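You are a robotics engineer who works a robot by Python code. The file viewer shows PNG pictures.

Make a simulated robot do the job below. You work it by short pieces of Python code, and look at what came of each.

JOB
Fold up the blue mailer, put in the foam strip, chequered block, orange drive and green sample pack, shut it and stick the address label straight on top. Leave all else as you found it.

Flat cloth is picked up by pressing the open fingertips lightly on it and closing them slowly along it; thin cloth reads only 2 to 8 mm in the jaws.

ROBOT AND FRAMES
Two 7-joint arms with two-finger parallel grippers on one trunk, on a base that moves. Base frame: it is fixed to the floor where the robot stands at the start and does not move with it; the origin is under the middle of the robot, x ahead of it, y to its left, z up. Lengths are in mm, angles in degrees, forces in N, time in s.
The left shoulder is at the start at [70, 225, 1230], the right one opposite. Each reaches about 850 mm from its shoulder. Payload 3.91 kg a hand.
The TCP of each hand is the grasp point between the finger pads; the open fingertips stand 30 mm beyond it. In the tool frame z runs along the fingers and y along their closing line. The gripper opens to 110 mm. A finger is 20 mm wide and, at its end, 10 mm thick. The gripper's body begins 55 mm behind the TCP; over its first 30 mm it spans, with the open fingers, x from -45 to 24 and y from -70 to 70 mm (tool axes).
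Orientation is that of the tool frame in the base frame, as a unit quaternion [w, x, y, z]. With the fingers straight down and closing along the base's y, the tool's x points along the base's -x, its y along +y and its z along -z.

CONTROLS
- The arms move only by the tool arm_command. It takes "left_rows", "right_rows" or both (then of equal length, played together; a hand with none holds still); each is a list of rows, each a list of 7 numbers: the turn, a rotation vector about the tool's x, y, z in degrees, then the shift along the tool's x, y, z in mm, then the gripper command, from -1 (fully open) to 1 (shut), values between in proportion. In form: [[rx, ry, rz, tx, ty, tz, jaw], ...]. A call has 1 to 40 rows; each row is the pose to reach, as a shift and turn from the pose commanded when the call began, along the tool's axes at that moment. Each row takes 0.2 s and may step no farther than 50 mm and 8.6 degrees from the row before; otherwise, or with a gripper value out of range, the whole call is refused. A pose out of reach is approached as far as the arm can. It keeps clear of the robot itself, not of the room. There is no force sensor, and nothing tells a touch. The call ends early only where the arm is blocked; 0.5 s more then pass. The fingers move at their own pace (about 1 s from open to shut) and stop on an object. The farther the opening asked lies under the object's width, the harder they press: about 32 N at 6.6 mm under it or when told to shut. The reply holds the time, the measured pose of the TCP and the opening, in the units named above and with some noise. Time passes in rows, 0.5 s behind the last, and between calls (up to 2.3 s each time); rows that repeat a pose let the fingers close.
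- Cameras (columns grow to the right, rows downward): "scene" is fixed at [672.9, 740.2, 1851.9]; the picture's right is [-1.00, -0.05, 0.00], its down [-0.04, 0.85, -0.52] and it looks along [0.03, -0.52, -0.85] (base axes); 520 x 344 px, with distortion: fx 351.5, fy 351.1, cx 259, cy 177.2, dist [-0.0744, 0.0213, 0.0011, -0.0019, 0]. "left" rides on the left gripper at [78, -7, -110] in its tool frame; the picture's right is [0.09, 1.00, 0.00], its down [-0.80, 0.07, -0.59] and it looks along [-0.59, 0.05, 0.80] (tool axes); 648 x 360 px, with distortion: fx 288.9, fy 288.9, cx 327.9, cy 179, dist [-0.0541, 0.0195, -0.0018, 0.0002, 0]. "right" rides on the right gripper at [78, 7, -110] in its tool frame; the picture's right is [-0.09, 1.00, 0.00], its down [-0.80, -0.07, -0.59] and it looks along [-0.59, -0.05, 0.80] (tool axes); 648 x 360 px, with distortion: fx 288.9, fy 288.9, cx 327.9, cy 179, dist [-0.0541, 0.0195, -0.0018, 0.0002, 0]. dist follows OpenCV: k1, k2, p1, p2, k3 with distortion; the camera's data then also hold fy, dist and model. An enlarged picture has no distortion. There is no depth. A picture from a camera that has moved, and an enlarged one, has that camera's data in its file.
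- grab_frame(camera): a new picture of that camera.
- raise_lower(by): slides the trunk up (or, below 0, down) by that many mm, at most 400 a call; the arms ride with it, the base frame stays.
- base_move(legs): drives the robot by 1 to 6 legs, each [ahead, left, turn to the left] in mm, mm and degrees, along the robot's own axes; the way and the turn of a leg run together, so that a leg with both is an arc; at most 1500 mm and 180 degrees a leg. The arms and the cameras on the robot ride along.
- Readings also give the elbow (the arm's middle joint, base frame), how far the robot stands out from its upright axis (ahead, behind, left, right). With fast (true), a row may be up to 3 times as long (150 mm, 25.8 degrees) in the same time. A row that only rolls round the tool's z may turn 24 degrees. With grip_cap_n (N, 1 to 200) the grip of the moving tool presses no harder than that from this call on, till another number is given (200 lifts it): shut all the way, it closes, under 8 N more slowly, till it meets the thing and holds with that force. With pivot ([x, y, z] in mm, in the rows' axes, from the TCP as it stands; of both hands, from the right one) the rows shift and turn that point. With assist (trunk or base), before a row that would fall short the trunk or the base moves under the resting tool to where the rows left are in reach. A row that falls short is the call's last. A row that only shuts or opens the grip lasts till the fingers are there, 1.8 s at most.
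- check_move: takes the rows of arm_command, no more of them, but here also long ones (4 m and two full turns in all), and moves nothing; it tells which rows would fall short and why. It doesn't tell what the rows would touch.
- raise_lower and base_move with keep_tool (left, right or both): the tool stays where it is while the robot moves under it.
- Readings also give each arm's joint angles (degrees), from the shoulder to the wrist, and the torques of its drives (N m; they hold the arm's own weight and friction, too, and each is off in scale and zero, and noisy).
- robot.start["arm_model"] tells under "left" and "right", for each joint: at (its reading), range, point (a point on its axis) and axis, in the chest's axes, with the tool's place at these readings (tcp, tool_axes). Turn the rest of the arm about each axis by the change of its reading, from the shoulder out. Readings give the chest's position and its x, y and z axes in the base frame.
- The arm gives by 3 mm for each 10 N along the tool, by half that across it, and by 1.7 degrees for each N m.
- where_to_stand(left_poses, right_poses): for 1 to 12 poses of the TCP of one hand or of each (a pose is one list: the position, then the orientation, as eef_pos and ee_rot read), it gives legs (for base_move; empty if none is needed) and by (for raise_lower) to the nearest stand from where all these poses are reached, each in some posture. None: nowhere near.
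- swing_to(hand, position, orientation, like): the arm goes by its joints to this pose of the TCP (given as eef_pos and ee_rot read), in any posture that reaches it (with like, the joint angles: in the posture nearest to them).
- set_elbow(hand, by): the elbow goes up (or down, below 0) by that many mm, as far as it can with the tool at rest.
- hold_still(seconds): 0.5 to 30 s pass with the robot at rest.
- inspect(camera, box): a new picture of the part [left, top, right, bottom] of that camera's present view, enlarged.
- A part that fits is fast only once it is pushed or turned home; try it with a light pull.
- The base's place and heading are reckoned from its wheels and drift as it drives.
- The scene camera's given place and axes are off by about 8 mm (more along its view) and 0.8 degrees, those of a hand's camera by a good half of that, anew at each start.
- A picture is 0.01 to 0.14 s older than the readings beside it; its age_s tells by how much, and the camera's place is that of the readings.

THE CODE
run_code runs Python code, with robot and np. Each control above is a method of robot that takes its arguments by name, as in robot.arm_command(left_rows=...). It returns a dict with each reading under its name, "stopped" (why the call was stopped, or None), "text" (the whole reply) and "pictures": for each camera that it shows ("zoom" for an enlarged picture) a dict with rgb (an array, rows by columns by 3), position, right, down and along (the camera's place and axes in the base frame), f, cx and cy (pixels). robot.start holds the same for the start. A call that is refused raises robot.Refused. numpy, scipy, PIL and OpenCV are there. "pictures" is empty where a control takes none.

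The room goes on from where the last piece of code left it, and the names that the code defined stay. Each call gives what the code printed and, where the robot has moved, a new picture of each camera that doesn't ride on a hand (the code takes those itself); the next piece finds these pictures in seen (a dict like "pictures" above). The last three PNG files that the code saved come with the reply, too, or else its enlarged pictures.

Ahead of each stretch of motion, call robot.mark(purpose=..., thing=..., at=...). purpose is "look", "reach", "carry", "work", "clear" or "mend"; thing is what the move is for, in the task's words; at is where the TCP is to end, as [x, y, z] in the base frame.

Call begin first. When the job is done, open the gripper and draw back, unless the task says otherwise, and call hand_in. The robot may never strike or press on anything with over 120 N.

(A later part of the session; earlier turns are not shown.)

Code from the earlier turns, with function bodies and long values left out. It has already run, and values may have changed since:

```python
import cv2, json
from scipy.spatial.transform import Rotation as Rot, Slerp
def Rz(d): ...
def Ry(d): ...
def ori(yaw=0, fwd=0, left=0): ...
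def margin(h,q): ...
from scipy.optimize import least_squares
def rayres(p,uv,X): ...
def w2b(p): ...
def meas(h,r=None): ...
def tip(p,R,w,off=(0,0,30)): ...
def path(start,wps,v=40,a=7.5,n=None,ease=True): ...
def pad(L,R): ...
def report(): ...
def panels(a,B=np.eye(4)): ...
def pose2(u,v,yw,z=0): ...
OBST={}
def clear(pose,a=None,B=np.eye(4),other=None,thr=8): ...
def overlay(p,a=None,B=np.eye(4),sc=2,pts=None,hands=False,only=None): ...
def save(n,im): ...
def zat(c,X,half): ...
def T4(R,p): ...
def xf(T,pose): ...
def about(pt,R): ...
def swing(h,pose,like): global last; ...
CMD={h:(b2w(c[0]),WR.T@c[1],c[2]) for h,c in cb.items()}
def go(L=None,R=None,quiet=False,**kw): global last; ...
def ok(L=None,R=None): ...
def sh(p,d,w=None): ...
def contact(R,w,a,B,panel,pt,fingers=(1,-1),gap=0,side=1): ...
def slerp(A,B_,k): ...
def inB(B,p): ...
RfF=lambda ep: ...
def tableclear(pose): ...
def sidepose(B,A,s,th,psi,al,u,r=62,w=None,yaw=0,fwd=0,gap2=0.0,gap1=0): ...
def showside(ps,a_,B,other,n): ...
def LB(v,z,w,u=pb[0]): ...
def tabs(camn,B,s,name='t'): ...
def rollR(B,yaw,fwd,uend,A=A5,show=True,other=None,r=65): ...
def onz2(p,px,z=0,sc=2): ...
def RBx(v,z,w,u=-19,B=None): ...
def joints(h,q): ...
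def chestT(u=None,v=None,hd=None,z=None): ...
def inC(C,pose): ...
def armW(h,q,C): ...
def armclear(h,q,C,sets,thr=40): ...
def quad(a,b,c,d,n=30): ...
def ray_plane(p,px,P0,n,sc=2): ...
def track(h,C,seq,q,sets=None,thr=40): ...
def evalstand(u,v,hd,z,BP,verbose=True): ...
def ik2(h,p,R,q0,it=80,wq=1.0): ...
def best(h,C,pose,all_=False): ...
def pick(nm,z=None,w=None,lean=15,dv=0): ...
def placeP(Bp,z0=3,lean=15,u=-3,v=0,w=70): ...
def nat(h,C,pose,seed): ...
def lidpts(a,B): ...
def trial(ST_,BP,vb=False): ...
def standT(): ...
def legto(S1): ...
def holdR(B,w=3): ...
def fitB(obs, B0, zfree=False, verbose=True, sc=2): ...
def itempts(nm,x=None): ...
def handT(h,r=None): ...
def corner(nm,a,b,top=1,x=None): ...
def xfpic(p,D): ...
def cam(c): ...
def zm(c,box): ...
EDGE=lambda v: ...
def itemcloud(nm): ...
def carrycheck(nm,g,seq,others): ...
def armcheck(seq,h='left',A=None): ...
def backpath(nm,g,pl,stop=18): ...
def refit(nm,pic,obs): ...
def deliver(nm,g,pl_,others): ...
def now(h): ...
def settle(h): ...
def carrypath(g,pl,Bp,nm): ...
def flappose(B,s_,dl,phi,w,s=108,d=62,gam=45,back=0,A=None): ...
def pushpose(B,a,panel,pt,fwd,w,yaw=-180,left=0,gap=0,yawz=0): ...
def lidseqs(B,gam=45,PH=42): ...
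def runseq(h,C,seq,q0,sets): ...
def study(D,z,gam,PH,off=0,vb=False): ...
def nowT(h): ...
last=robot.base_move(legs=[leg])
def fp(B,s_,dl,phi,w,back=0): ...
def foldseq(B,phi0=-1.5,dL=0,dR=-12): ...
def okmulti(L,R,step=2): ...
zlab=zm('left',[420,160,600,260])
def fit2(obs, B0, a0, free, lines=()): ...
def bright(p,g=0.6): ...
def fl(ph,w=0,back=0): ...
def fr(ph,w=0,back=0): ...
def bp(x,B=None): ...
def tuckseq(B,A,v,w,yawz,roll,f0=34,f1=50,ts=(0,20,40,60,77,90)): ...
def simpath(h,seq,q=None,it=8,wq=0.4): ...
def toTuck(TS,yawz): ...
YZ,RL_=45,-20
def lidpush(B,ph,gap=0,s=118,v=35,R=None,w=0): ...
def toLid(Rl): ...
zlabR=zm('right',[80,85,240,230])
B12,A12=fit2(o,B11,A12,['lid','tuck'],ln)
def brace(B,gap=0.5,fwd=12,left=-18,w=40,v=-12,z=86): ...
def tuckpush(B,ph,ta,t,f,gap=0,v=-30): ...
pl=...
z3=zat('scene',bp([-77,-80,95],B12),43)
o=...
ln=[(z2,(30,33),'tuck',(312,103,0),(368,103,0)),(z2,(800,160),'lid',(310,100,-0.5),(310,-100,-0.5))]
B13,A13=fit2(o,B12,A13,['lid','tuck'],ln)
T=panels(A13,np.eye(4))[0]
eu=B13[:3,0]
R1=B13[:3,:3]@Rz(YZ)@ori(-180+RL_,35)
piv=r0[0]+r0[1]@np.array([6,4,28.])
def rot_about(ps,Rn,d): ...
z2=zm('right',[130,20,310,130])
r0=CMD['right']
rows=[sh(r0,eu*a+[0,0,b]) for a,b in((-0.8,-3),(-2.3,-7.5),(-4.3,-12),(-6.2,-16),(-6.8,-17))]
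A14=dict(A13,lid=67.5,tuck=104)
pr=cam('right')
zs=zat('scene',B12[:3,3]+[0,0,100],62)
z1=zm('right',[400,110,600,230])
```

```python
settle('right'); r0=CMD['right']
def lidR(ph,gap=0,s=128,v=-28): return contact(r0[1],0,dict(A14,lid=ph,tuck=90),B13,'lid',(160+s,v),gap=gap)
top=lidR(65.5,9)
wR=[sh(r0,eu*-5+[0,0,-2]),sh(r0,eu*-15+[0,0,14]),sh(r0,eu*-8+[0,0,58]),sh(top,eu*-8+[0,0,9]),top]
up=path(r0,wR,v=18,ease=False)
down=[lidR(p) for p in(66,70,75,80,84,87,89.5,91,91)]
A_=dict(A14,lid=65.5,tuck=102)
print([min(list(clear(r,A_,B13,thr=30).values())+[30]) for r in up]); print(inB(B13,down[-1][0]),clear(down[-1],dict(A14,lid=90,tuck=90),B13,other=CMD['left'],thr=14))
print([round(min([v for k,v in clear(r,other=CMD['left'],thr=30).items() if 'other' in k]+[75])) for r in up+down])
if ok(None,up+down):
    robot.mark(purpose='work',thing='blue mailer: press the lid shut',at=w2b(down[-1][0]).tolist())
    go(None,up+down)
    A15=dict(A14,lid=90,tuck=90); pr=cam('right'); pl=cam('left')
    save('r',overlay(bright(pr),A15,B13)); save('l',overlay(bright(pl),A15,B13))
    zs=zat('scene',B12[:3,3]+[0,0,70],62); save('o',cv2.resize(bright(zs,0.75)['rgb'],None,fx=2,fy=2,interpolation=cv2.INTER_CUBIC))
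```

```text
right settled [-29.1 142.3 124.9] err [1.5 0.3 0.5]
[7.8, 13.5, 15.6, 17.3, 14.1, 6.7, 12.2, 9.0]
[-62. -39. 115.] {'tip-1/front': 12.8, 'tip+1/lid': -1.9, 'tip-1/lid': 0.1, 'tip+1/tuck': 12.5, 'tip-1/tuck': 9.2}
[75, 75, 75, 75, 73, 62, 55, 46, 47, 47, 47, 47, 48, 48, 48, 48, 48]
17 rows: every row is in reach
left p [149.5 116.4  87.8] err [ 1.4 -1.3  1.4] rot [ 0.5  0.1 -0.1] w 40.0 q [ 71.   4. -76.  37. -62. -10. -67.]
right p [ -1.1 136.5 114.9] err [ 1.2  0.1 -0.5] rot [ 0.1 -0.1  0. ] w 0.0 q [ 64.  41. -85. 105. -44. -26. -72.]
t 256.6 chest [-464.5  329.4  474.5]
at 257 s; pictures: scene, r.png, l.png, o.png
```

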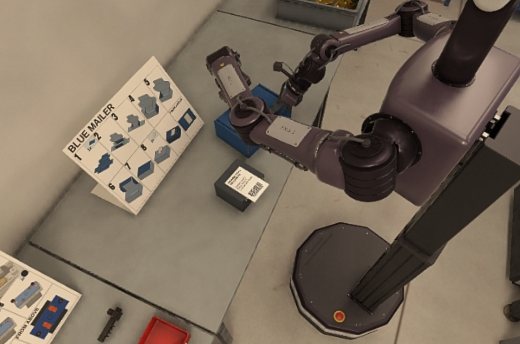

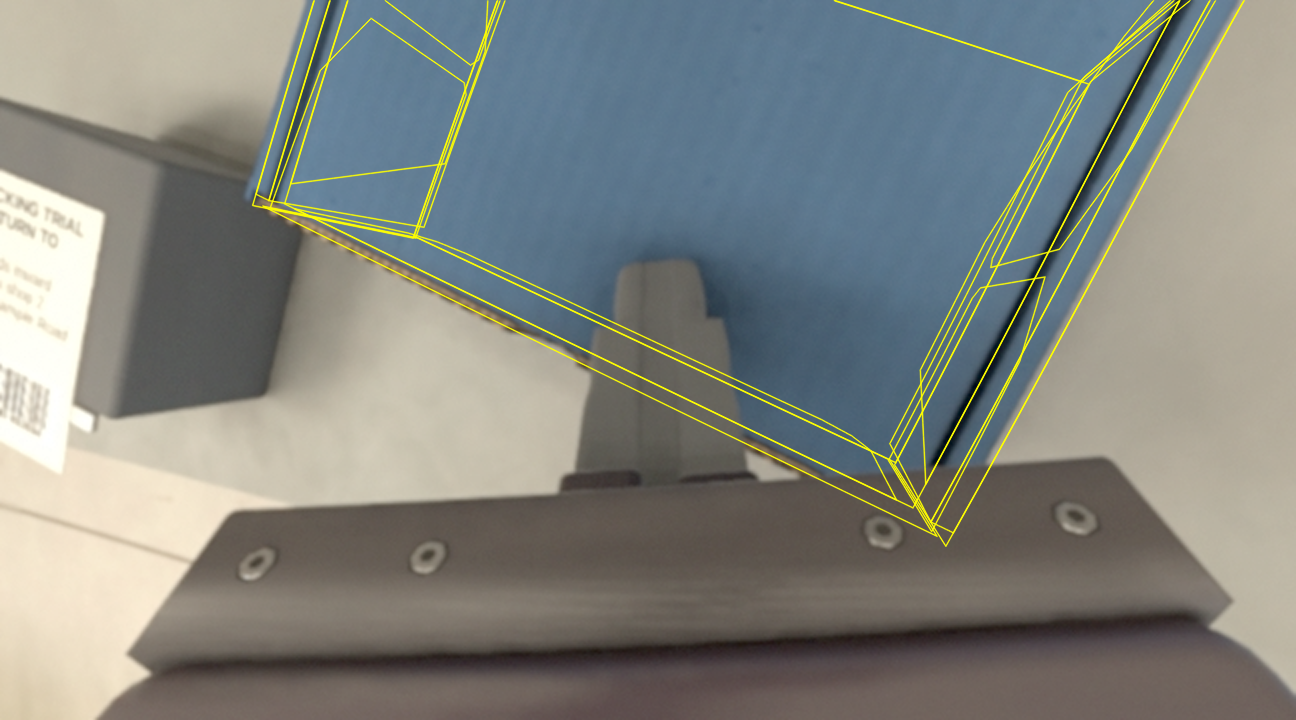

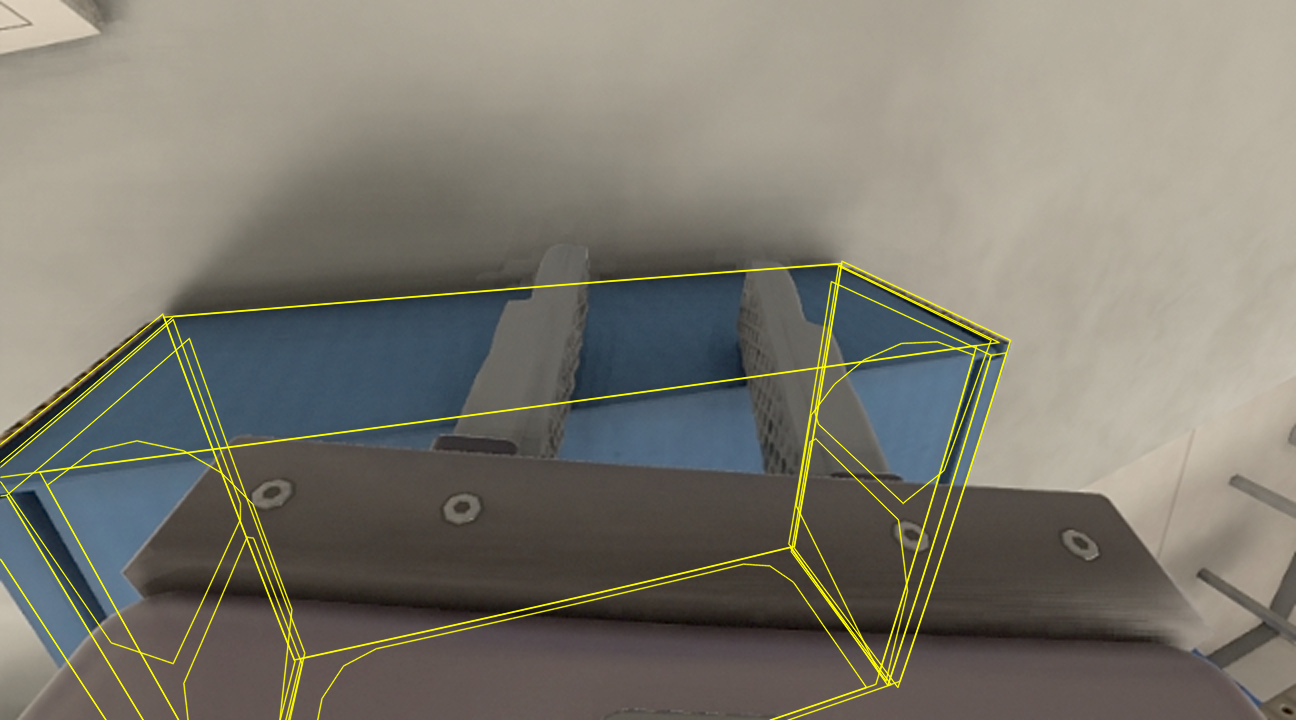

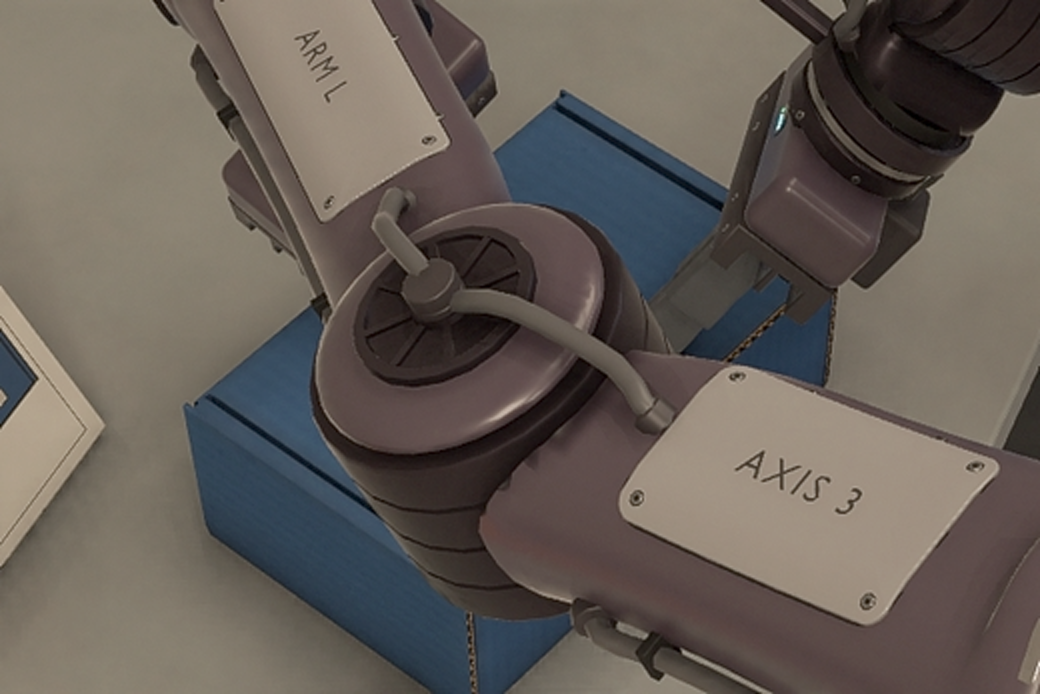

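```python
z2=zm('right',[100,60,220,130]); save('a',cv2.resize(bright(z2,0.75)['rgb'],None,fx=2,fy=2,interpolation=cv2.INTER_CUBIC))
save('b',cv2.resize(zlabR['rgb'],None,fx=2,fy=2,interpolation=cv2.INTER_CUBIC))
zd3=zat('scene',np.array([-20,425,60.]),43); save('c',cv2.resize(zd3['rgb'],None,fx=2,fy=2,interpolation=cv2.INTER_CUBIC))
```

```text
at 257 s; pictures: a.png, b.png, c.png
```

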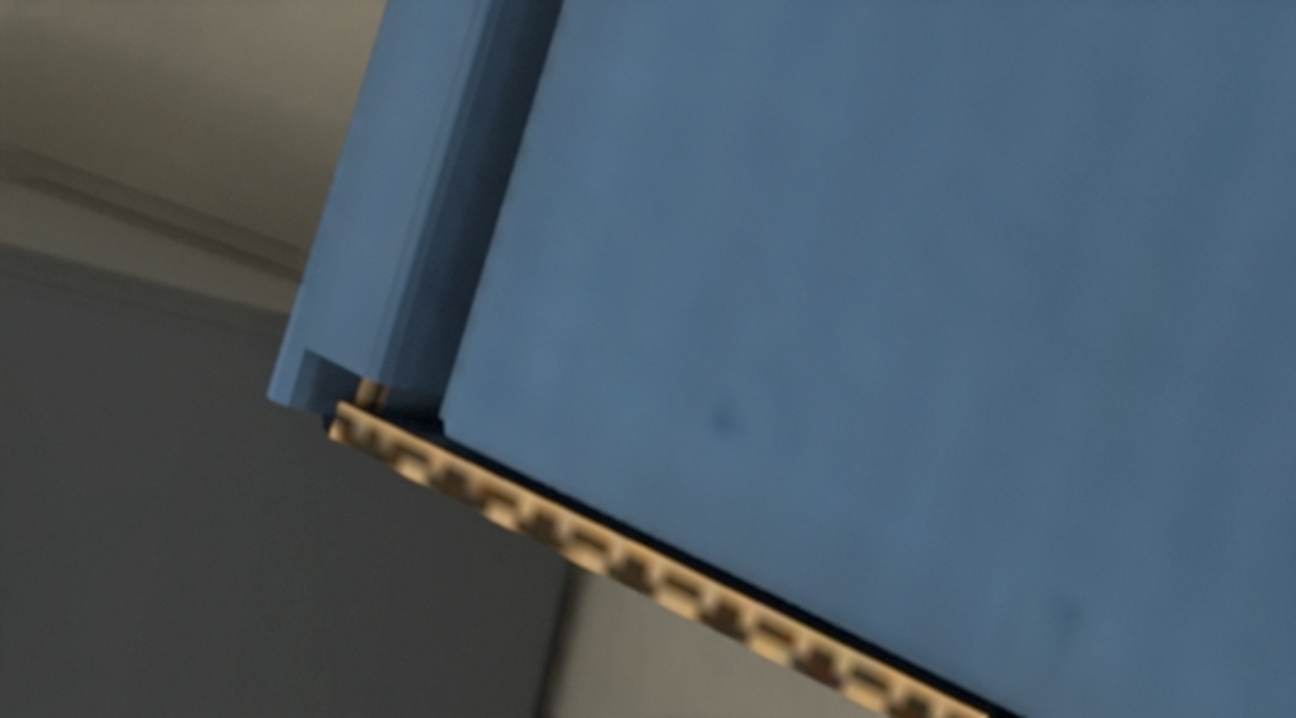

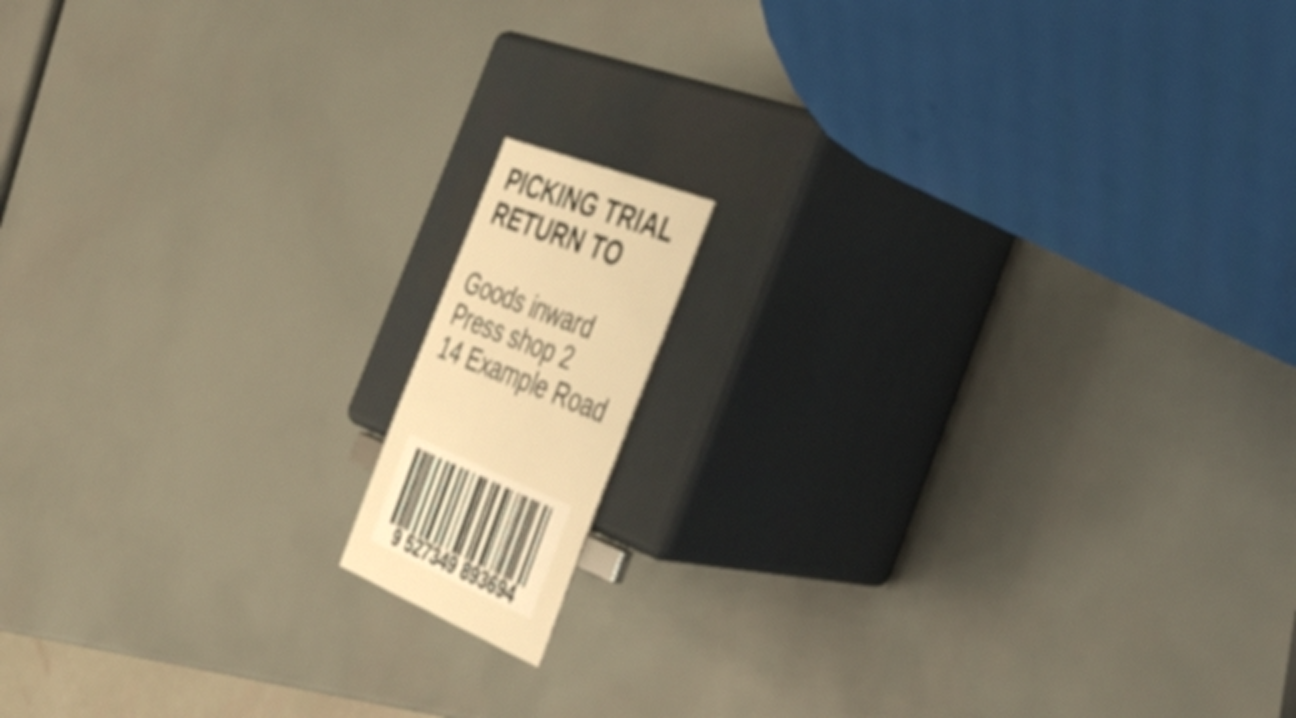

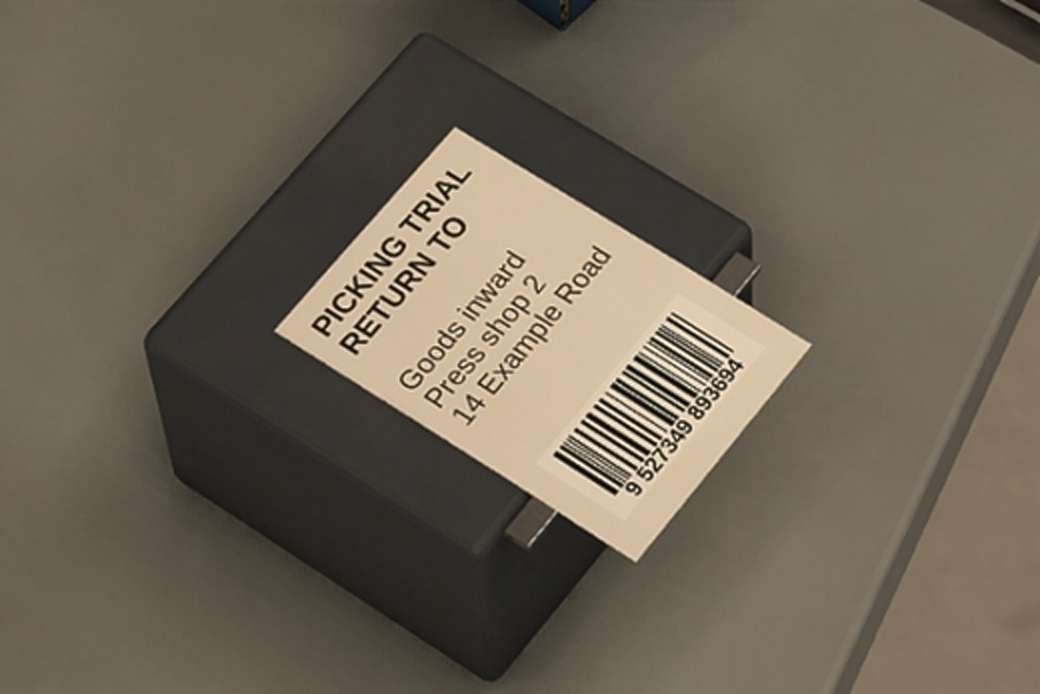

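```python
def tri2(obs,X0=(0,430,76)):
    s=least_squares(lambda X:np.concatenate([rayres(p,(np.array(uv)+0.5)/2-0.5,w2b(X))*(0.6 if p is zd3 else 1) for p,uv in obs]),np.array(X0,float)); print(s.x.round(1),np.linalg.norm(s.fun.reshape(-1,3),axis=1).round(1)); return s.x
LC={'FR':tri2([(zd3,(456,127)),(zlab,(445,204)),(zlabR,(716,202))]),'FL':tri2([(zd3,(274,330)),(zlabR,(505,137))]),
    'NR':tri2([(zd3,(812,344)),(zlab,(1094,178)),(zlabR,(539,667))]),'NL':tri2([(zd3,(637,561)),(zlab,(1148,642)),(zlabR,(340,565))])}
bar=tri2([(zd3,(760,264)),(zlab,(950,112)),(zlabR,(616,578))])
c=np.mean(list(LC.values()),0); ex=(LC['FR']+LC['FL']-LC['NR']-LC['NL'])/2; ey=(LC['FL']+LC['NL']-LC['FR']-LC['NR'])/2
print(c.round(1),np.linalg.norm(ex).round(1),np.linalg.norm(ey).round(1),np.degrees(np.arctan2(ex[1],ex[0])).round(2),np.degrees(np.arctan2(-ey[0],ey[1])).round(2),np.degrees(np.arcsin(ex[2]/114)).round(1))
LB0=pose2(c[0],c[1],np.degrees(np.arctan2(ex[1],ex[0])),c[2]); print('bar in label frame',(np.linalg.inv(LB0)@np.r_[bar,1]).round(1))
print('lid corner',(np.linalg.inv(B13)@np.r_[ray_plane(z2,(443,420),bp([0,107.5,0],B13),B13[:3,1]),1]).round(1),'wall top',(np.linalg.inv(B13)@np.r_[ray_plane(z2,(340,402),bp([0,114,0],B13),B13[:3,1]),1]).round(1))
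```

```text
[ 21.7 377.7  77.7] [1.6 1.7 2.4]
[ 39.3 451.8  77. ] [1.8 1.1]
[-89.6 402.8  76.8] [1.4 1.7 2.2]
[-73.1 476.7  77.1] [1.5 1.5 2.1]
[-67.7 385.6  76.8] [1.7 2.2 2.8]
[-25.4 427.2  77.2] 114.6 76.0 -12.6 -12.97 0.2
bar in label frame [-32.2 -49.9  -0.4   1. ]
lid corner [-72.9 107.5  86.4   1. ] wall top [-74.5 114.   88.    1. ]
at 257 s; pictures: none, as the robot has not moved
```

```python
settle('left'); settle('right')
def labgrip(psi,side,depth=17,y=0):
    # hand pose in the label frame; side=+1: camera to the left
    z=np.array([np.cos(np.radians(psi)),np.sin(np.radians(psi)),0]); x=side*np.array([-z[1],z[0],0]); R=np.array([x,np.cross(z,x),z]).T
    return tip([-57+depth-10*abs(np.sin(np.radians(psi)))*0.5,y,0],R,24)
def labplace(B,pitch,zl=86.2,du=0,dv=0):
    return B@T4(np.eye(3),[du,-20+dv,zl])@about([57,0,0],Ry(pitch))
print((labplace(np.eye(4),10)@np.array([-57,0,0,1])).round(1))
C0=chestT(); S=standT(); hd=np.degrees(np.arctan2(S[1,0],S[0,0]))
res=[]
for psi in(0,-20,-35):
  for side in(1,-1):
    for back,dz in((0,0),(0,-100),(90,0),(90,-100)):
        Sx=S@pose2(-back,0,0); C=chestT(Sx[0,3],Sx[1,3],hd,476+dz); g=labgrip(psi,side)
        P=[xf(LB0,sh(g,-g[1][:,2]*45)),xf(LB0,g),xf(LB0,sh(g,[-15,0,50])),xf(labplace(B13,10),sh(g,[0,0,30])),xf(labplace(B13,10),g),xf(labplace(B13,10),sh(g,-g[1][:,2]*50))]
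        so=best('left',C,P[1],True); bq=None
        for q0 in so:
            q=q0; mm=[]
            for ps in [P[1],P[0]]+path(P[0],P[1:],v=60,a=15,ease=False):
                q,e=ik2('left',*inC(C,ps),q,it=14); mm.append(margin('left',q).min() if e<1 else -e)
            if bq is None or min(mm)>bq[0]: bq=(min(mm),q0.round(),q.round())
        print(psi,side,back,dz,None if bq is None else (round(bq[0]),bq[1],bq[2]))
```

```text
left settled [147.7 117.1  85.4] err [-0.5 -0.6 -1. ]
right settled [ -1.6 137.1 116.7] err [0.7 0.6 1.3]
[-55.3 -20.  106.    1. ]
0 1 0 0 (19, array([-37.,  34., -42., 108.,  63.,  18., -65.]), array([ -9.,   1., -57.,  96.,  59.,  -5., -94.]))
0 1 0 -100 (2, array([-41.,  45., -44., 130.,  68.,  11., -75.]), array([  -8.,   -1.,  -59.,  112.,   63.,  -13., -110.]))
0 1 90 0 (21, array([-20.,  35., -47., 102.,  62.,   6., -63.]), array([  7.,   1., -56.,  84.,  56., -14., -84.]))
0 1 90 -100 (9, array([-23.,  44., -45., 124.,  63.,  -3., -73.]), array([ 11.,   1., -57.,  99.,  62., -25., -98.]))
0 -1 0 0 (21, array([-38.,  33., -40., 108.,  62.,  19., 114.]), array([-10.,   0., -54.,  97.,  56.,  -3.,  85.]))
0 -1 0 -100 (2, array([-42.,  45., -44., 130.,  67.,  11., 105.]), array([ -9.,  -2., -57., 112.,  61., -12.,  69.]))
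0 -1 90 0 (19, array([-22.,  34., -44., 103.,  59.,   8., 116.]), array([  5.,  -1., -52.,  84.,  53., -12.,  93.]))
0 -1 90 -100 (9, array([-24.,  43., -43., 124.,  62.,  -3., 107.]), array([  8.,  -1., -54.,  99.,  60., -24.,  80.]))
-20 1 0 0 (16, array([-26.,  57., -58., 107.,  66.,  19., -50.]), array([ -2.,  26., -59., 108.,  40., -12., -74.]))
-20 1 0 -100 (2, array([-24.,  73., -65., 128.,  73.,  11., -55.]), array([  3.,  30., -61., 123.,  45., -27., -81.]))
-20 1 90 0 (28, array([-29.,  44., -31., 105.,  37.,  19., -57.]), array([  8.,  21., -53.,  96.,  30., -14., -67.]))
-20 1 90 -100 (10, array([ -1.,  72., -70., 122.,  64.,  -1., -48.]), array([ 18.,  29., -59., 111.,  34., -32., -64.]))
-20 -1 0 0 (18, array([-28.,  56., -55., 107.,  64.,  20., 129.]), array([ -8.,  23., -52., 108.,  35., -10., 102.]))
-20 -1 0 -100 (2, array([-24.,  73., -64., 128.,  73.,  12., 125.]), array([ -1.,  27., -57., 124.,  42., -26.,  97.]))
-20 -1 90 0 (27, array([-12.,  55., -57., 102.,  57.,  12., 133.]), array([  2.,  16., -44.,  97.,  24., -12., 107.]))
-20 -1 90 -100 (10, array([ -2.,  72., -69., 122.,  63.,  -0., 132.]), array([  8.,  22., -48., 111.,  27., -28., 107.]))
-35 1 0 0 (23, array([-31.,  63., -46., 105.,  51.,  31., -46.]), array([  4.,  40., -58., 109.,  24.,  -5., -56.]))
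-35 1 0 -100 (5, array([ -2.,  85., -85., 125.,  68.,  20., -43.]), array([ 14.,  49., -63., 125.,  25., -20., -51.]))
-35 1 90 0 (32, array([-13.,  61., -52.,  99.,  44.,  24., -41.]), array([ 15.,  34., -56.,  95.,  15.,  -4., -49.]))
-35 1 90 -100 (14, array([  8.,  81., -76., 118.,  55.,  12., -36.]), array([ 25.,  43., -60., 110.,  14., -19., -41.]))
-35 -1 0 0 (20, array([-18.,  66., -65., 104.,  61.,  27., 138.]), array([ -6.,  35., -46., 109.,  15.,  -3., 117.]))
-35 -1 0 -100 (5, array([ -2.,  85., -84., 125.,  68.,  20., 137.]), array([  4.,  45., -51., 125.,  18., -19., 124.]))
-35 -1 90 0 (31, array([ -9.,  62., -58.,  99.,  48.,  23., 141.]), array([  2.,  22., -34.,  96.,  -1.,  -3., 116.]))
-35 -1 90 -100 (14, array([  7.,  80., -75., 118.,  54.,  12., 144.]), array([  7.,  30., -35., 111.,  -2., -17., 125.]))
at 257 s; pictures: none, as the robot has not moved
```

```python
import inspect as _i
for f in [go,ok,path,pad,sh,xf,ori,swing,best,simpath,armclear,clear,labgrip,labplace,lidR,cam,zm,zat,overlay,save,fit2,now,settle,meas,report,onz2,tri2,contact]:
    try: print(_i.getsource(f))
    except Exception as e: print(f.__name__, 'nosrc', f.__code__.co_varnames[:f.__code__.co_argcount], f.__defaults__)
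report()
```

```text
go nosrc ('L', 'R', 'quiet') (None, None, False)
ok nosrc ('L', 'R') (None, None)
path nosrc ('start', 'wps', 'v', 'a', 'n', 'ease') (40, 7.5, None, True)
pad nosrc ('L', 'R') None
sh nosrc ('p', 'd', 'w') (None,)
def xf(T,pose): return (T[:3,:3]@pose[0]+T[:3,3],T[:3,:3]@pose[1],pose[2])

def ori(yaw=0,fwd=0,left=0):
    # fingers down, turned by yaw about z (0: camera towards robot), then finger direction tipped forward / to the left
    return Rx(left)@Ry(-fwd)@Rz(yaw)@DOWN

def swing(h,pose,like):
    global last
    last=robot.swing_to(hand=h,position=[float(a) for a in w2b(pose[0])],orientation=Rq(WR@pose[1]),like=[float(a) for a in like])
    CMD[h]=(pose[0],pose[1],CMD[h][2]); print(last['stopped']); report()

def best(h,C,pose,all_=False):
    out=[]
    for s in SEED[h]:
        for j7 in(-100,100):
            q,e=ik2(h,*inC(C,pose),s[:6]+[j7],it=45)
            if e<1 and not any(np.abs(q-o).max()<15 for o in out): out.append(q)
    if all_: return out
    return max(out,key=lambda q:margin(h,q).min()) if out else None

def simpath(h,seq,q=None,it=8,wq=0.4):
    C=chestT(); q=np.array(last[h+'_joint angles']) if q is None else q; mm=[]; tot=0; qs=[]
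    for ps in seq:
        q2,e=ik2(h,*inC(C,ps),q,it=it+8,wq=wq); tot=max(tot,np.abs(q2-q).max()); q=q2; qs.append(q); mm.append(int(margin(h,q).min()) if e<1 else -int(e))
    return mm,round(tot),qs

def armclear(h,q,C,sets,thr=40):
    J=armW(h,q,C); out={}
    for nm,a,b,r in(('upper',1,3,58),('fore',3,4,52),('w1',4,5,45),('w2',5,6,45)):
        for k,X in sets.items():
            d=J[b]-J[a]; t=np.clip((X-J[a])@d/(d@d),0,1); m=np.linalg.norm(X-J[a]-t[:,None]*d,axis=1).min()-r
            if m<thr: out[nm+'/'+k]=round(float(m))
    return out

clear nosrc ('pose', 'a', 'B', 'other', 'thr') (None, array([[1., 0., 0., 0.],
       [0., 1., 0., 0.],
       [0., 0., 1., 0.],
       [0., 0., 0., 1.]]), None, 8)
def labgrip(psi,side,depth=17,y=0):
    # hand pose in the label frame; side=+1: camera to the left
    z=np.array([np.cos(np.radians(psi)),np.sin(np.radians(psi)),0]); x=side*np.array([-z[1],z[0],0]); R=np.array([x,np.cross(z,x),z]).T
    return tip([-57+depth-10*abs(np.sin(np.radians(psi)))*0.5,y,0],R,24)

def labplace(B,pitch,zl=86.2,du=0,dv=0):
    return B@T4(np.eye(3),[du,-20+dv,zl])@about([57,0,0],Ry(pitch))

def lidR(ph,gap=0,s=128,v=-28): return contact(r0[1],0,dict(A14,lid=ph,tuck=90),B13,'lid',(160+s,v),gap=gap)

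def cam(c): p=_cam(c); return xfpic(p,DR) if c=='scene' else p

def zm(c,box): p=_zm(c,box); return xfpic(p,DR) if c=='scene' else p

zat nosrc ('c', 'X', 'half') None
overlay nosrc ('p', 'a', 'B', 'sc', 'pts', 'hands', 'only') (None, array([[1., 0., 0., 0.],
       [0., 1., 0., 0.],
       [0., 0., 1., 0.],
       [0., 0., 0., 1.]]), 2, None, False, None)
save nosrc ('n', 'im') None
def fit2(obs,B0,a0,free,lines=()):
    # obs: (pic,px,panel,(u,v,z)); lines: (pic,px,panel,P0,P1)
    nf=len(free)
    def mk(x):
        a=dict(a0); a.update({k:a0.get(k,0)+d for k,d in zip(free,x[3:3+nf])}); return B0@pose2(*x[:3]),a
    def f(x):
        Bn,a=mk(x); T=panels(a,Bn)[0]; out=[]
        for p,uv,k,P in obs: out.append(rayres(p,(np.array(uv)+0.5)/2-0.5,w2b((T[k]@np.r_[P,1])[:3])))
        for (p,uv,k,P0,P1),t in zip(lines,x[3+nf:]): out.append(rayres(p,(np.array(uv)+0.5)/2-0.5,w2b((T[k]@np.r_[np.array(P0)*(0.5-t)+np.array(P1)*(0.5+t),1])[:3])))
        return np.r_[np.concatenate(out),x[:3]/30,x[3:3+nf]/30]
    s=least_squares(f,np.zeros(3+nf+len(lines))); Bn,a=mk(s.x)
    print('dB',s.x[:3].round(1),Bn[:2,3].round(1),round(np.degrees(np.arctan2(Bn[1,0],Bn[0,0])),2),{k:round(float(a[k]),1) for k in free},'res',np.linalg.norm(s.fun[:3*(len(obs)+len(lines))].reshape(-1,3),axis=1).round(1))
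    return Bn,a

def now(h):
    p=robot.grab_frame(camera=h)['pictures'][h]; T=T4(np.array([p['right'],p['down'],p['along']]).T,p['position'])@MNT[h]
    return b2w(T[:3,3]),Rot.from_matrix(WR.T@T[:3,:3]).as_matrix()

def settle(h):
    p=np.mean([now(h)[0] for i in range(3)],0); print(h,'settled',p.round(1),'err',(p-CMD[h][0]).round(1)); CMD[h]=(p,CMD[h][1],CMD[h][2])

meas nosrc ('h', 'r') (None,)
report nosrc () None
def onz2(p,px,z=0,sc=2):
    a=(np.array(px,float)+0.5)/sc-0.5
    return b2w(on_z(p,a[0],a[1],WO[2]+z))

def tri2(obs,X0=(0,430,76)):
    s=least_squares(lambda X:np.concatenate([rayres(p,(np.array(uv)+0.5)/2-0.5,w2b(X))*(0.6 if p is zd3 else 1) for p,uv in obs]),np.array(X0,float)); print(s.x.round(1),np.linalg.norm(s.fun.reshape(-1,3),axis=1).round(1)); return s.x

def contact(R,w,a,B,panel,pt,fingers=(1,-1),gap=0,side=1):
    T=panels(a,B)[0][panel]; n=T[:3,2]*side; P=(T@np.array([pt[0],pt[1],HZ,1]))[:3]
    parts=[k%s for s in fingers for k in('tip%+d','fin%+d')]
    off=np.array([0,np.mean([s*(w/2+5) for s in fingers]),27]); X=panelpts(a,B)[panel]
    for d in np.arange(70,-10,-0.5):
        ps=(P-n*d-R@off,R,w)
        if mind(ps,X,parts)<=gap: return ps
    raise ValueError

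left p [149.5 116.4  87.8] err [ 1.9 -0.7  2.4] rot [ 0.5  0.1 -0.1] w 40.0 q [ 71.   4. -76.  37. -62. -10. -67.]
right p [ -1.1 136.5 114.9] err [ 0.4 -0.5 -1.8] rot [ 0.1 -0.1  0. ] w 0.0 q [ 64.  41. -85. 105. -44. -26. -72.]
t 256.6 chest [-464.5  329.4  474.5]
at 257 s; pictures: none, as the robot has not moved
```

```python
from PIL import Image
ps=cam('scene'); pl=cam('left'); pr=cam('right')
def up(p,s=2): 
    im=Image.fromarray(np.asarray(p['rgb']).astype(np.uint8)); return im.resize((im.width*s,im.height*s),Image.LANCZOS)
up(ps).save('s.png'); up(pl).save('l.png'); up(pr).save('r.png')
print(last.keys())
print(robot.start['text'][:3000])
```

```text
dict_keys(['stopped', 'text', 't', 'left_eef_pos', 'left_ee_rot', 'left_gripper_width', 'left_joint angles', 'left_joint torques', 'left_elbow', 'right_eef_pos', 'right_ee_rot', 'right_gripper_width', 'right_joint angles', 'right_joint torques', 'right_elbow', "right joints allow a turn about the tool's z of", 'trunk travel left (down, up)', 'robot x, y, heading', 'stands out', 'chest position', 'chest axes', 'pictures'])
t: 0.0
left_eef_pos: [472.1, 299.7, 1064.5]
left_ee_rot: [0.0, 0.0, 1.0, 0.0]
left_gripper_width: 110.0
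left_joint angles: [-37.2, 133.9, 36.9, 105.7, -70.9, 29.5, 138.1]
left_joint torques: [14.31, 5.83, 5.63, -3.96, 0.03, 0.0, -0.03]
left_elbow: [212.8, 432.6, 1394.4]
right_eef_pos: [298.0, -73.5, 1146.4]
right_ee_rot: [0.0, 0.001, 1.0, 0.0]
right_gripper_width: 110.1
right_joint angles: [149.8, 31.5, -106.4, 133.3, -64.4, 47.2, -164.5]
right_joint torques: [7.73, 0.24, 4.48, -5.77, 0.17, 0.06, 0.02]
right_elbow: [207.1, -363.7, 1455.7]
trunk travel left (down, up): [-725.0, 215.0]
robot x, y, heading: [3.0, -1.2, -0.1]
stands out: [525.0, 265.0, 515.0, 434.0]
chest position: [2.6, 1.3, 1230.9]
chest axes: [[1.0, 0.0, -0.0033], [0.0, 1.0, -0.0008], [0.0033, 0.0008, 1.0]]
at 257 s; pictures: s.png, l.png, r.png
```

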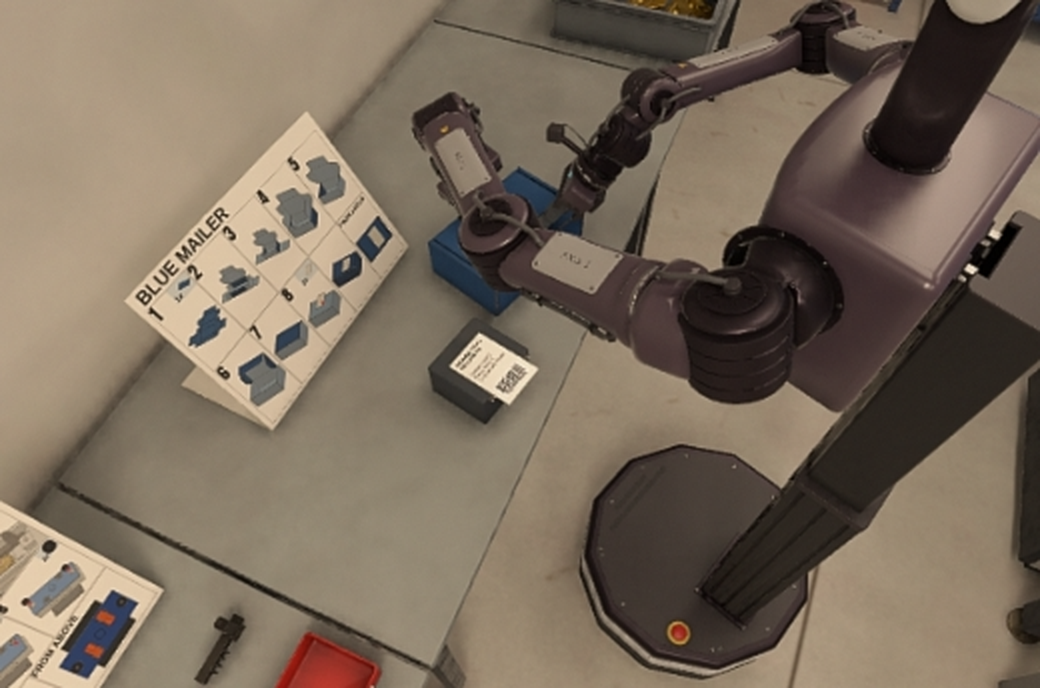

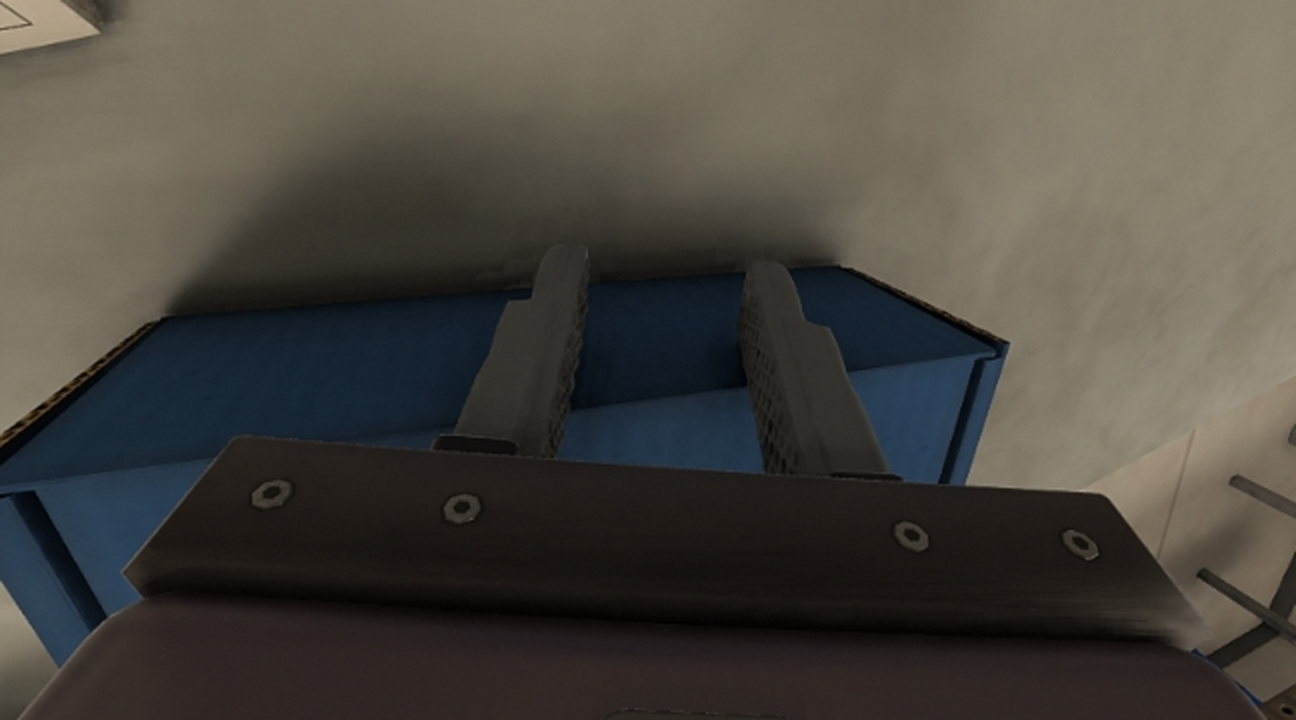

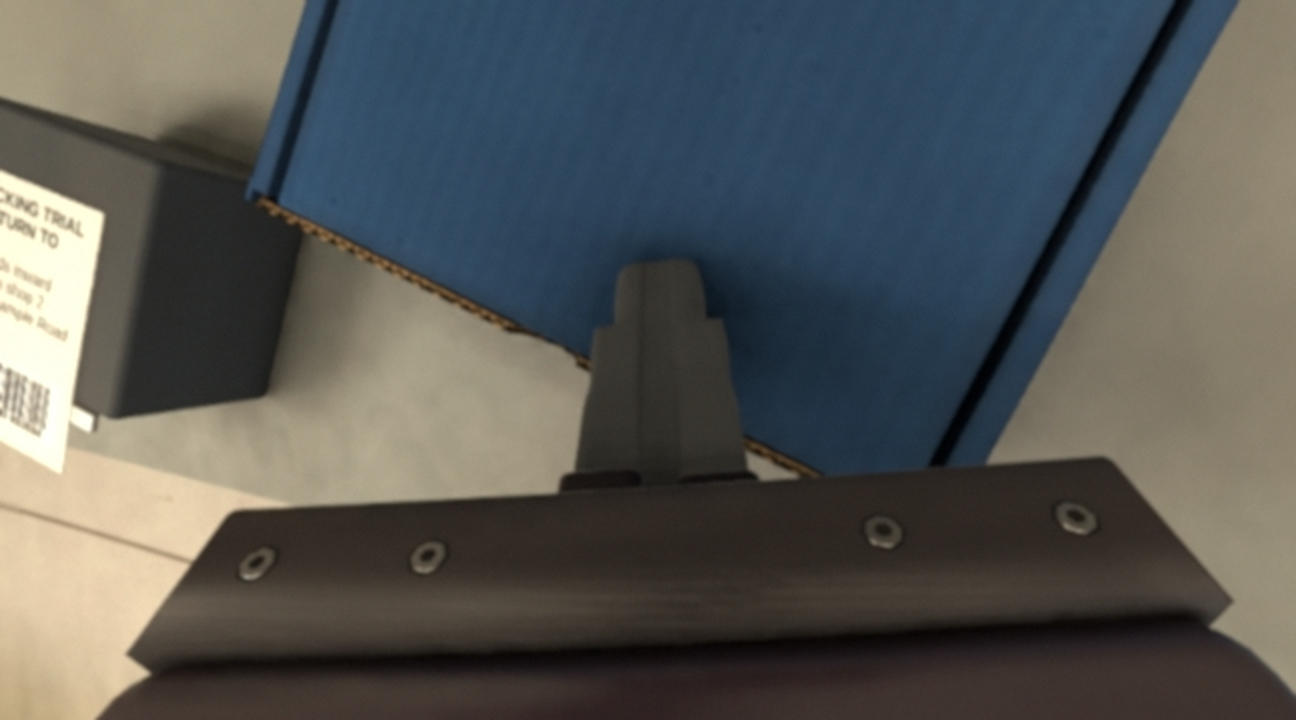

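```python
z1=zm('scene',[150,85,215,150]); z2=zm('scene',[205,150,285,220])
Image.fromarray(np.asarray(z1['rgb']).astype(np.uint8)).resize((900,900*z1['rgb'].shape[0]//z1['rgb'].shape[1]),Image.LANCZOS).rotate(-50,expand=True,resample=Image.BICUBIC).save('a.png')
up(z2).save('b.png')
print(z1['rgb'].shape,z2['rgb'].shape)
```

```text
(347, 520, 3) (347, 520, 3)
at 257 s; pictures: a.png, b.png
```

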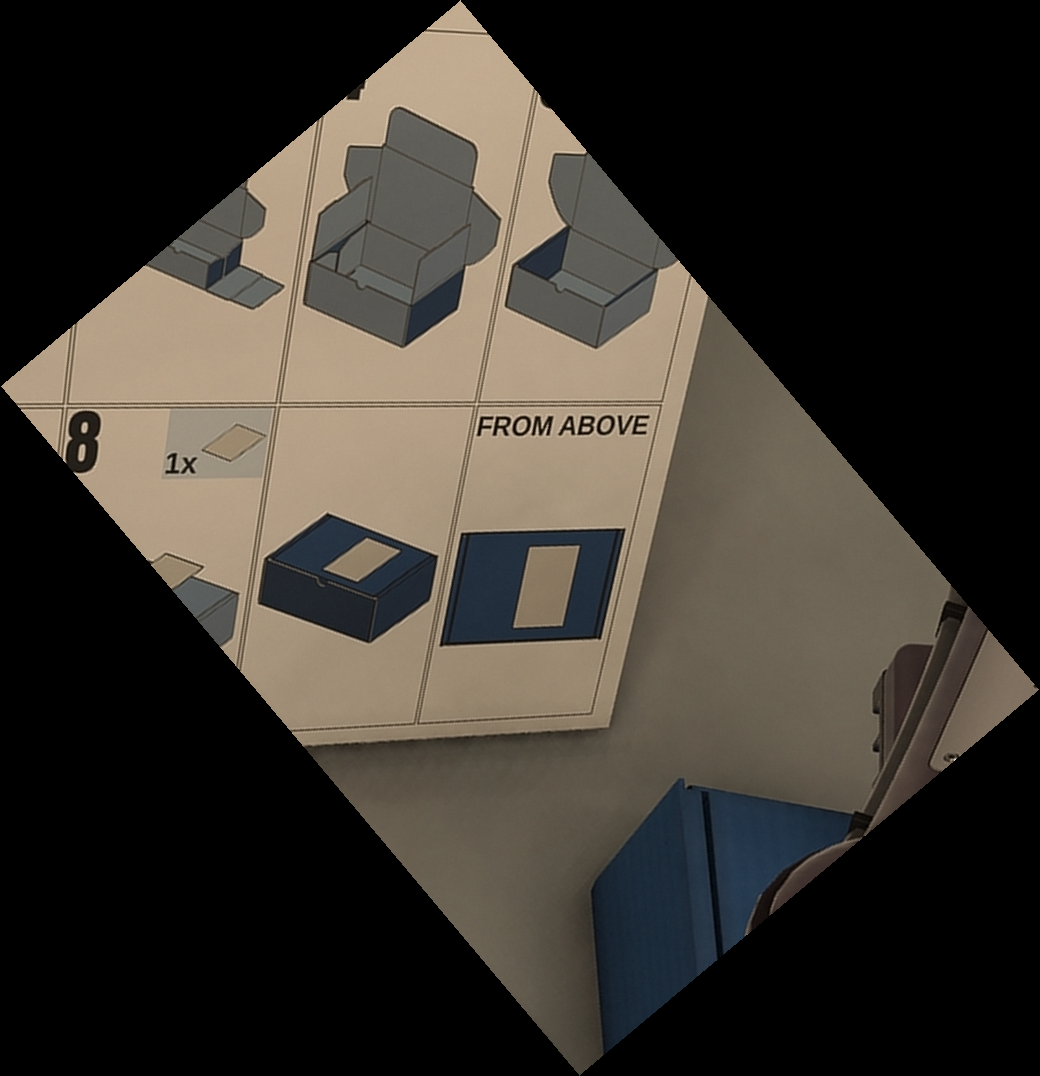

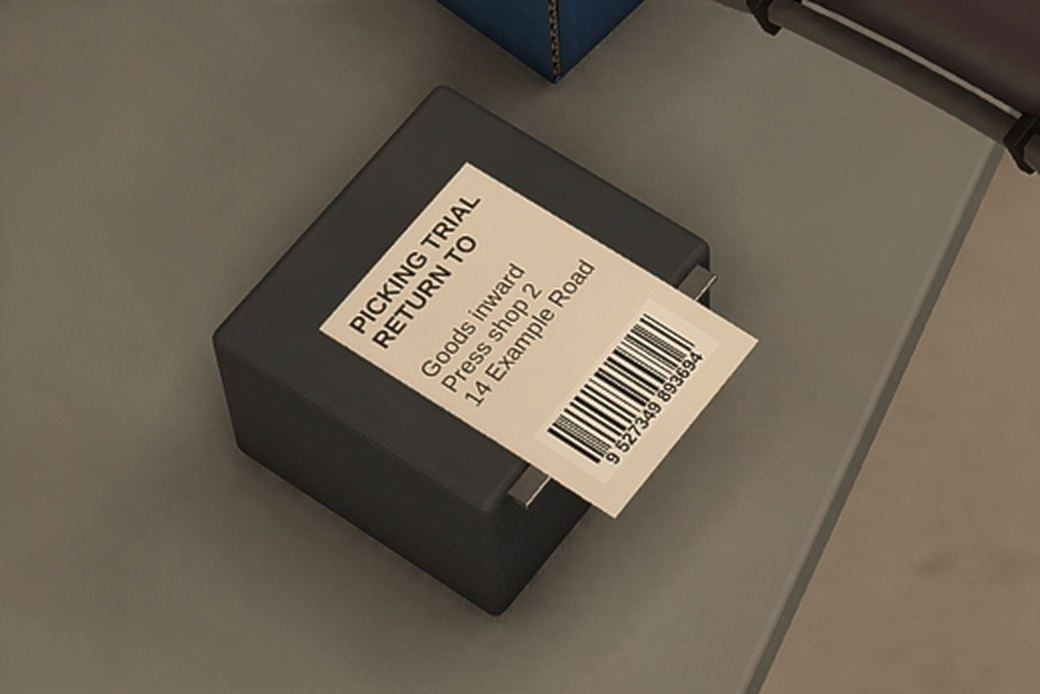

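```python
C=chestT()
L0=CMD['left']
print(L0[0], inB(B13,L0[0]) if True else '')
for psi in (0,-20,-35,-50):
  for side in (1,-1):
    g=labgrip(psi,side); pk=xf(LB0,g); pre=(pk[0]-pk[1][:,2]*50,pk[1],24)
    up1=(L0[0]+B13[:3,:3]@np.array([6,0,70]),L0[1],40)
    mid=(np.array([-20,360,230.]),slerp(L0[1],pk[1],0.6) if False else Rot.from_matrix(L0[1]).as_matrix(),30)
    Rm=(Rot.from_rotvec(Rot.from_matrix(pk[1]@L0[1].T).as_rotvec()*0.55).as_matrix())@L0[1]
    mid=(np.array([-30,380,215.]),Rm,30)
    hi=(pre[0]+np.array([-15,0,50]),pk[1],24)
    seq=path(L0,[up1,mid,hi,pre,pk],v=45,a=8)
    mm,tot,qs=simpath('left',seq)
    print(psi,side,len(seq),mm,tot,qs[-1].round())
    print('   all',[ (q.round().astype(int).tolist(),int(margin('left',q).min())) for q in best('left',C,pk,True)])
print(robot.start['arm_model']['left'])
```

```text
[147.65 117.07  85.44] [ 87. -13.  85.]
0 1 20 [19, 15, 18, 22, 27, 33, 26, 16, 8, 2, -8, -11, -3, 3, 6, 8, 9, 13, 18, 20] 41 [-38.  34. -41. 109.  63.  19. -66.]
   all [([-38, 34, -42, 109, 64, 19, -65], 20), ([-54, 7, -11, 113, 22, 31, -83], 12), ([-47, 23, -27, 111, 47, 26, -72], 18)]
0 -1 21 [19, 15, 14, 13, 11, 10, 9, 9, 8, 7, 1, -7, -33, -64, -96, -124, -157, -176, -192, -183, -178] 26 [ 103.  -23. -147.  132.  -84.  -30.    6.]
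   all [([-39, 33, -40, 109, 62, 20, 114], 22), ([-54, 7, -11, 113, 21, 31, 96], 11), ([-48, 23, -26, 111, 45, 26, 107], 18)]
-20 1 19 [19, 15, 18, 22, 27, 33, 27, 18, 10, 4, 0, 0, 3, 9, 4, 6, 11, 16, 19] 21 [-30.  56. -54. 108.  64.  21. -51.]
   all [([-27, 57, -57, 107, 66, 20, -50], 17), ([-53, 1, 14, 112, -25, 33, -91], 12), ([-53, 35, -15, 112, 28, 32, -67], 13)]
-20 -1 22 [19, 15, 15, 15, 15, 14, 14, 13, 12, 7, 0, -14, -20, -20, -26, -49, -72, -94, -114, -116, -101, -93] 19 [  74.   31. -147.  121.  -72. -115.  -61.]
   all [([-30, 56, -54, 108, 64, 21, 129], 19), ([-53, -1, 16, 112, -28, 32, 87], 13), ([-53, 34, -15, 112, 27, 32, 113], 13)]
-35 1 18 [19, 15, 18, 22, 27, 32, 27, 18, 11, 6, 4, 5, 11, 14, 5, 7, 14, 18] 20 [-12.  68. -73. 104.  66.  26. -40.]
   all [([-15, 67, -69, 104, 64, 27, -41], 20), ([-48, 10, 20, 107, -40, 35, -90], 17), ([-32, 64, -48, 106, 53, 31, -45], 30), ([-54, 37, -3, 109, 6, 40, -68], 12)]
-35 -1 23 [19, 15, 16, 17, 17, 18, 19, 20, 16, 7, -2, -20, -31, -45, -49, -70, -90, -106, -120, -116, -106, -105, -107] 65 [  27.   61. -118.   79.   84.   28. -172.]
   all [([-19, 67, -65, 104, 62, 27, 138], 21), ([-47, 8, 22, 107, -44, 34, 88], 18), ([-54, 35, -1, 109, 3, 40, 111], 11)]
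-50 1 18 [19, 15, 17, 21, 25, 30, 30, 22, 15, 10, 8, 10, 15, 24, 13, 12, 19, 23] 19 [  2.  73. -84.  99.  60.  36. -33.]
   all [([-6, 73, -74, 100, 57, 38, -35], 27), ([-45, 28, 15, 102, -41, 43, -85], 20), ([-27, 70, -47, 101, 45, 42, -41], 38), ([-50, 46, 0, 104, -7, 47, -67], 16)]
-50 -1 23 [19, 15, 17, 18, 20, 22, 25, 24, 13, 5, 0, -12, -14, -12, -30, -48, -63, -76, -89, -83, -74, -75, -78] 72 [  25.   61. -112.   73.   84.   42. -172.]
   all [([-12, 72, -67, 100, 54, 39, 144], 28), ([-43, 25, 18, 101, -48, 41, 92], 22), ([-49, 43, 3, 104, -13, 47, 109], 16)]
{'at': [-37.2, 133.93, 36.92, 105.71, -70.87, 29.51, 138.15], 'range': [[-66.0, 170.0], [-23.0, 147.0], [-147.0, 147.0], [2.0, 144.0], [-84.0, 84.0], [-115.0, 115.0], [-172.0, 172.0]], 'point': [[65.9, 154.0, 0.5], [65.9, 224.0, 0.6], [103.5, 288.8, 50.5], [209.2, 431.6, 164.2], [436.4, 273.4, 94.0], [464.4, 298.1, 29.0], [464.7, 298.1, -26.0]], 'axis': [[0.0, -1.0, -0.0008], [0.7985, 0.0005, -0.6019], [-0.4176, -0.7197, -0.5546], [0.1331, 0.5553, -0.8209], [-0.6454, -0.5801, -0.497], [-0.667, 0.745, -0.0034], [-0.0061, -0.0009, 1.0]], 'slides': [False, False, False, False, False, False, False], 'tcp': [465.5, 298.2, -161.0], 'tool_axes': [[-1.0, 0.0003, -0.0061], [0.0003, 1.0, 0.0009], [0.0061, 0.0009, -1.0]]}
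at 257 s; pictures: none, as the robot has not moved
```

```python
for k,X in OBST.items(): print(k,X.shape,X.min(0).round(),X.max(0).round())
print(LC)
def rmix(Ra,Rb,t): return Rot.from_rotvec(Rot.from_matrix(Rb@Ra.T).as_rotvec()*t).as_matrix()@Ra
PSI=-32
g=labgrip(PSI,1); pk=xf(LB0,g); pre=(pk[0]-pk[1][:,2]*50,pk[1],24)
print('pk',pk[0].round(1),'pre',pre[0].round(1))
res=[]
for m1 in ([60,330,200],[30,380,190],[60,400,190],[0,350,180]):
  for t1 in (0.35,0.5):
    for m2,t2 in (([-110,480,135],0.85),([-100,470,150],0.8),([-125,490,120],0.95)):
        up1=(L0[0]+B13[:3,:3]@np.array([6,0,62]),L0[1],40)
        seq=path(L0,[up1,(np.array(m1,float),rmix(L0[1],pk[1],t1),30),(np.array(m2,float),rmix(L0[1],pk[1],t2),24),pre],v=45,a=8)
        mm,tot,qs=simpath('left',seq)
        i=int(np.argmin(mm)); res.append((min(mm),m1,t1,m2,t2,len(seq),tot,i,qs[i].round()))
for r in sorted(res,key=lambda r:-r[0])[:8]: print(r)
```

```text
disp (2992, 3) [-92. 354.   0.] [ 66. 493.  77.]
card (2500, 3) [250. 200.   0.] [463. 633. 273.]
{'FR': array([ 21.66, 377.66,  77.69]), 'FL': array([ 39.31, 451.84,  77.04]), 'NR': array([-89.56, 402.78,  76.78]), 'NL': array([-73.11, 476.7 ,  77.15])}
pk [-88.4 457.6  77.2] pre [-124.   492.7   77.2]
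(8, [60, 330, 200], 0.5, [-110, 480, 135], 0.85, 16, 17, 15, array([-17.,  68., -77., 103.,  75.,  27., -39.]))
(8, [60, 330, 200], 0.5, [-100, 470, 150], 0.8, 16, 18, 15, array([-17.,  68., -77., 103.,  76.,  27., -39.]))
(8, [60, 330, 200], 0.5, [-125, 490, 120], 0.95, 16, 18, 14, array([-13.,  73., -82., 108.,  76.,  25., -41.]))
(8, [30, 380, 190], 0.5, [-110, 480, 135], 0.85, 16, 20, 14, array([ -8.,  74., -87., 109.,  75.,  24., -42.]))
(8, [30, 380, 190], 0.5, [-100, 470, 150], 0.8, 16, 20, 14, array([ -8.,  74., -87., 109.,  75.,  24., -42.]))
(8, [60, 400, 190], 0.5, [-100, 470, 150], 0.8, 17, 18, 15, array([ -8.,  74., -87., 109.,  75.,  24., -42.]))
(8, [0, 350, 180], 0.5, [-110, 480, 135], 0.85, 16, 19, 14, array([-10.,  74., -85., 109.,  75.,  25., -41.]))
(8, [0, 350, 180], 0.5, [-100, 470, 150], 0.8, 16, 19, 14, array([-10.,  74., -85., 109.,  75.,  25., -41.]))
at 257 s; pictures: none, as the robot has not moved
```

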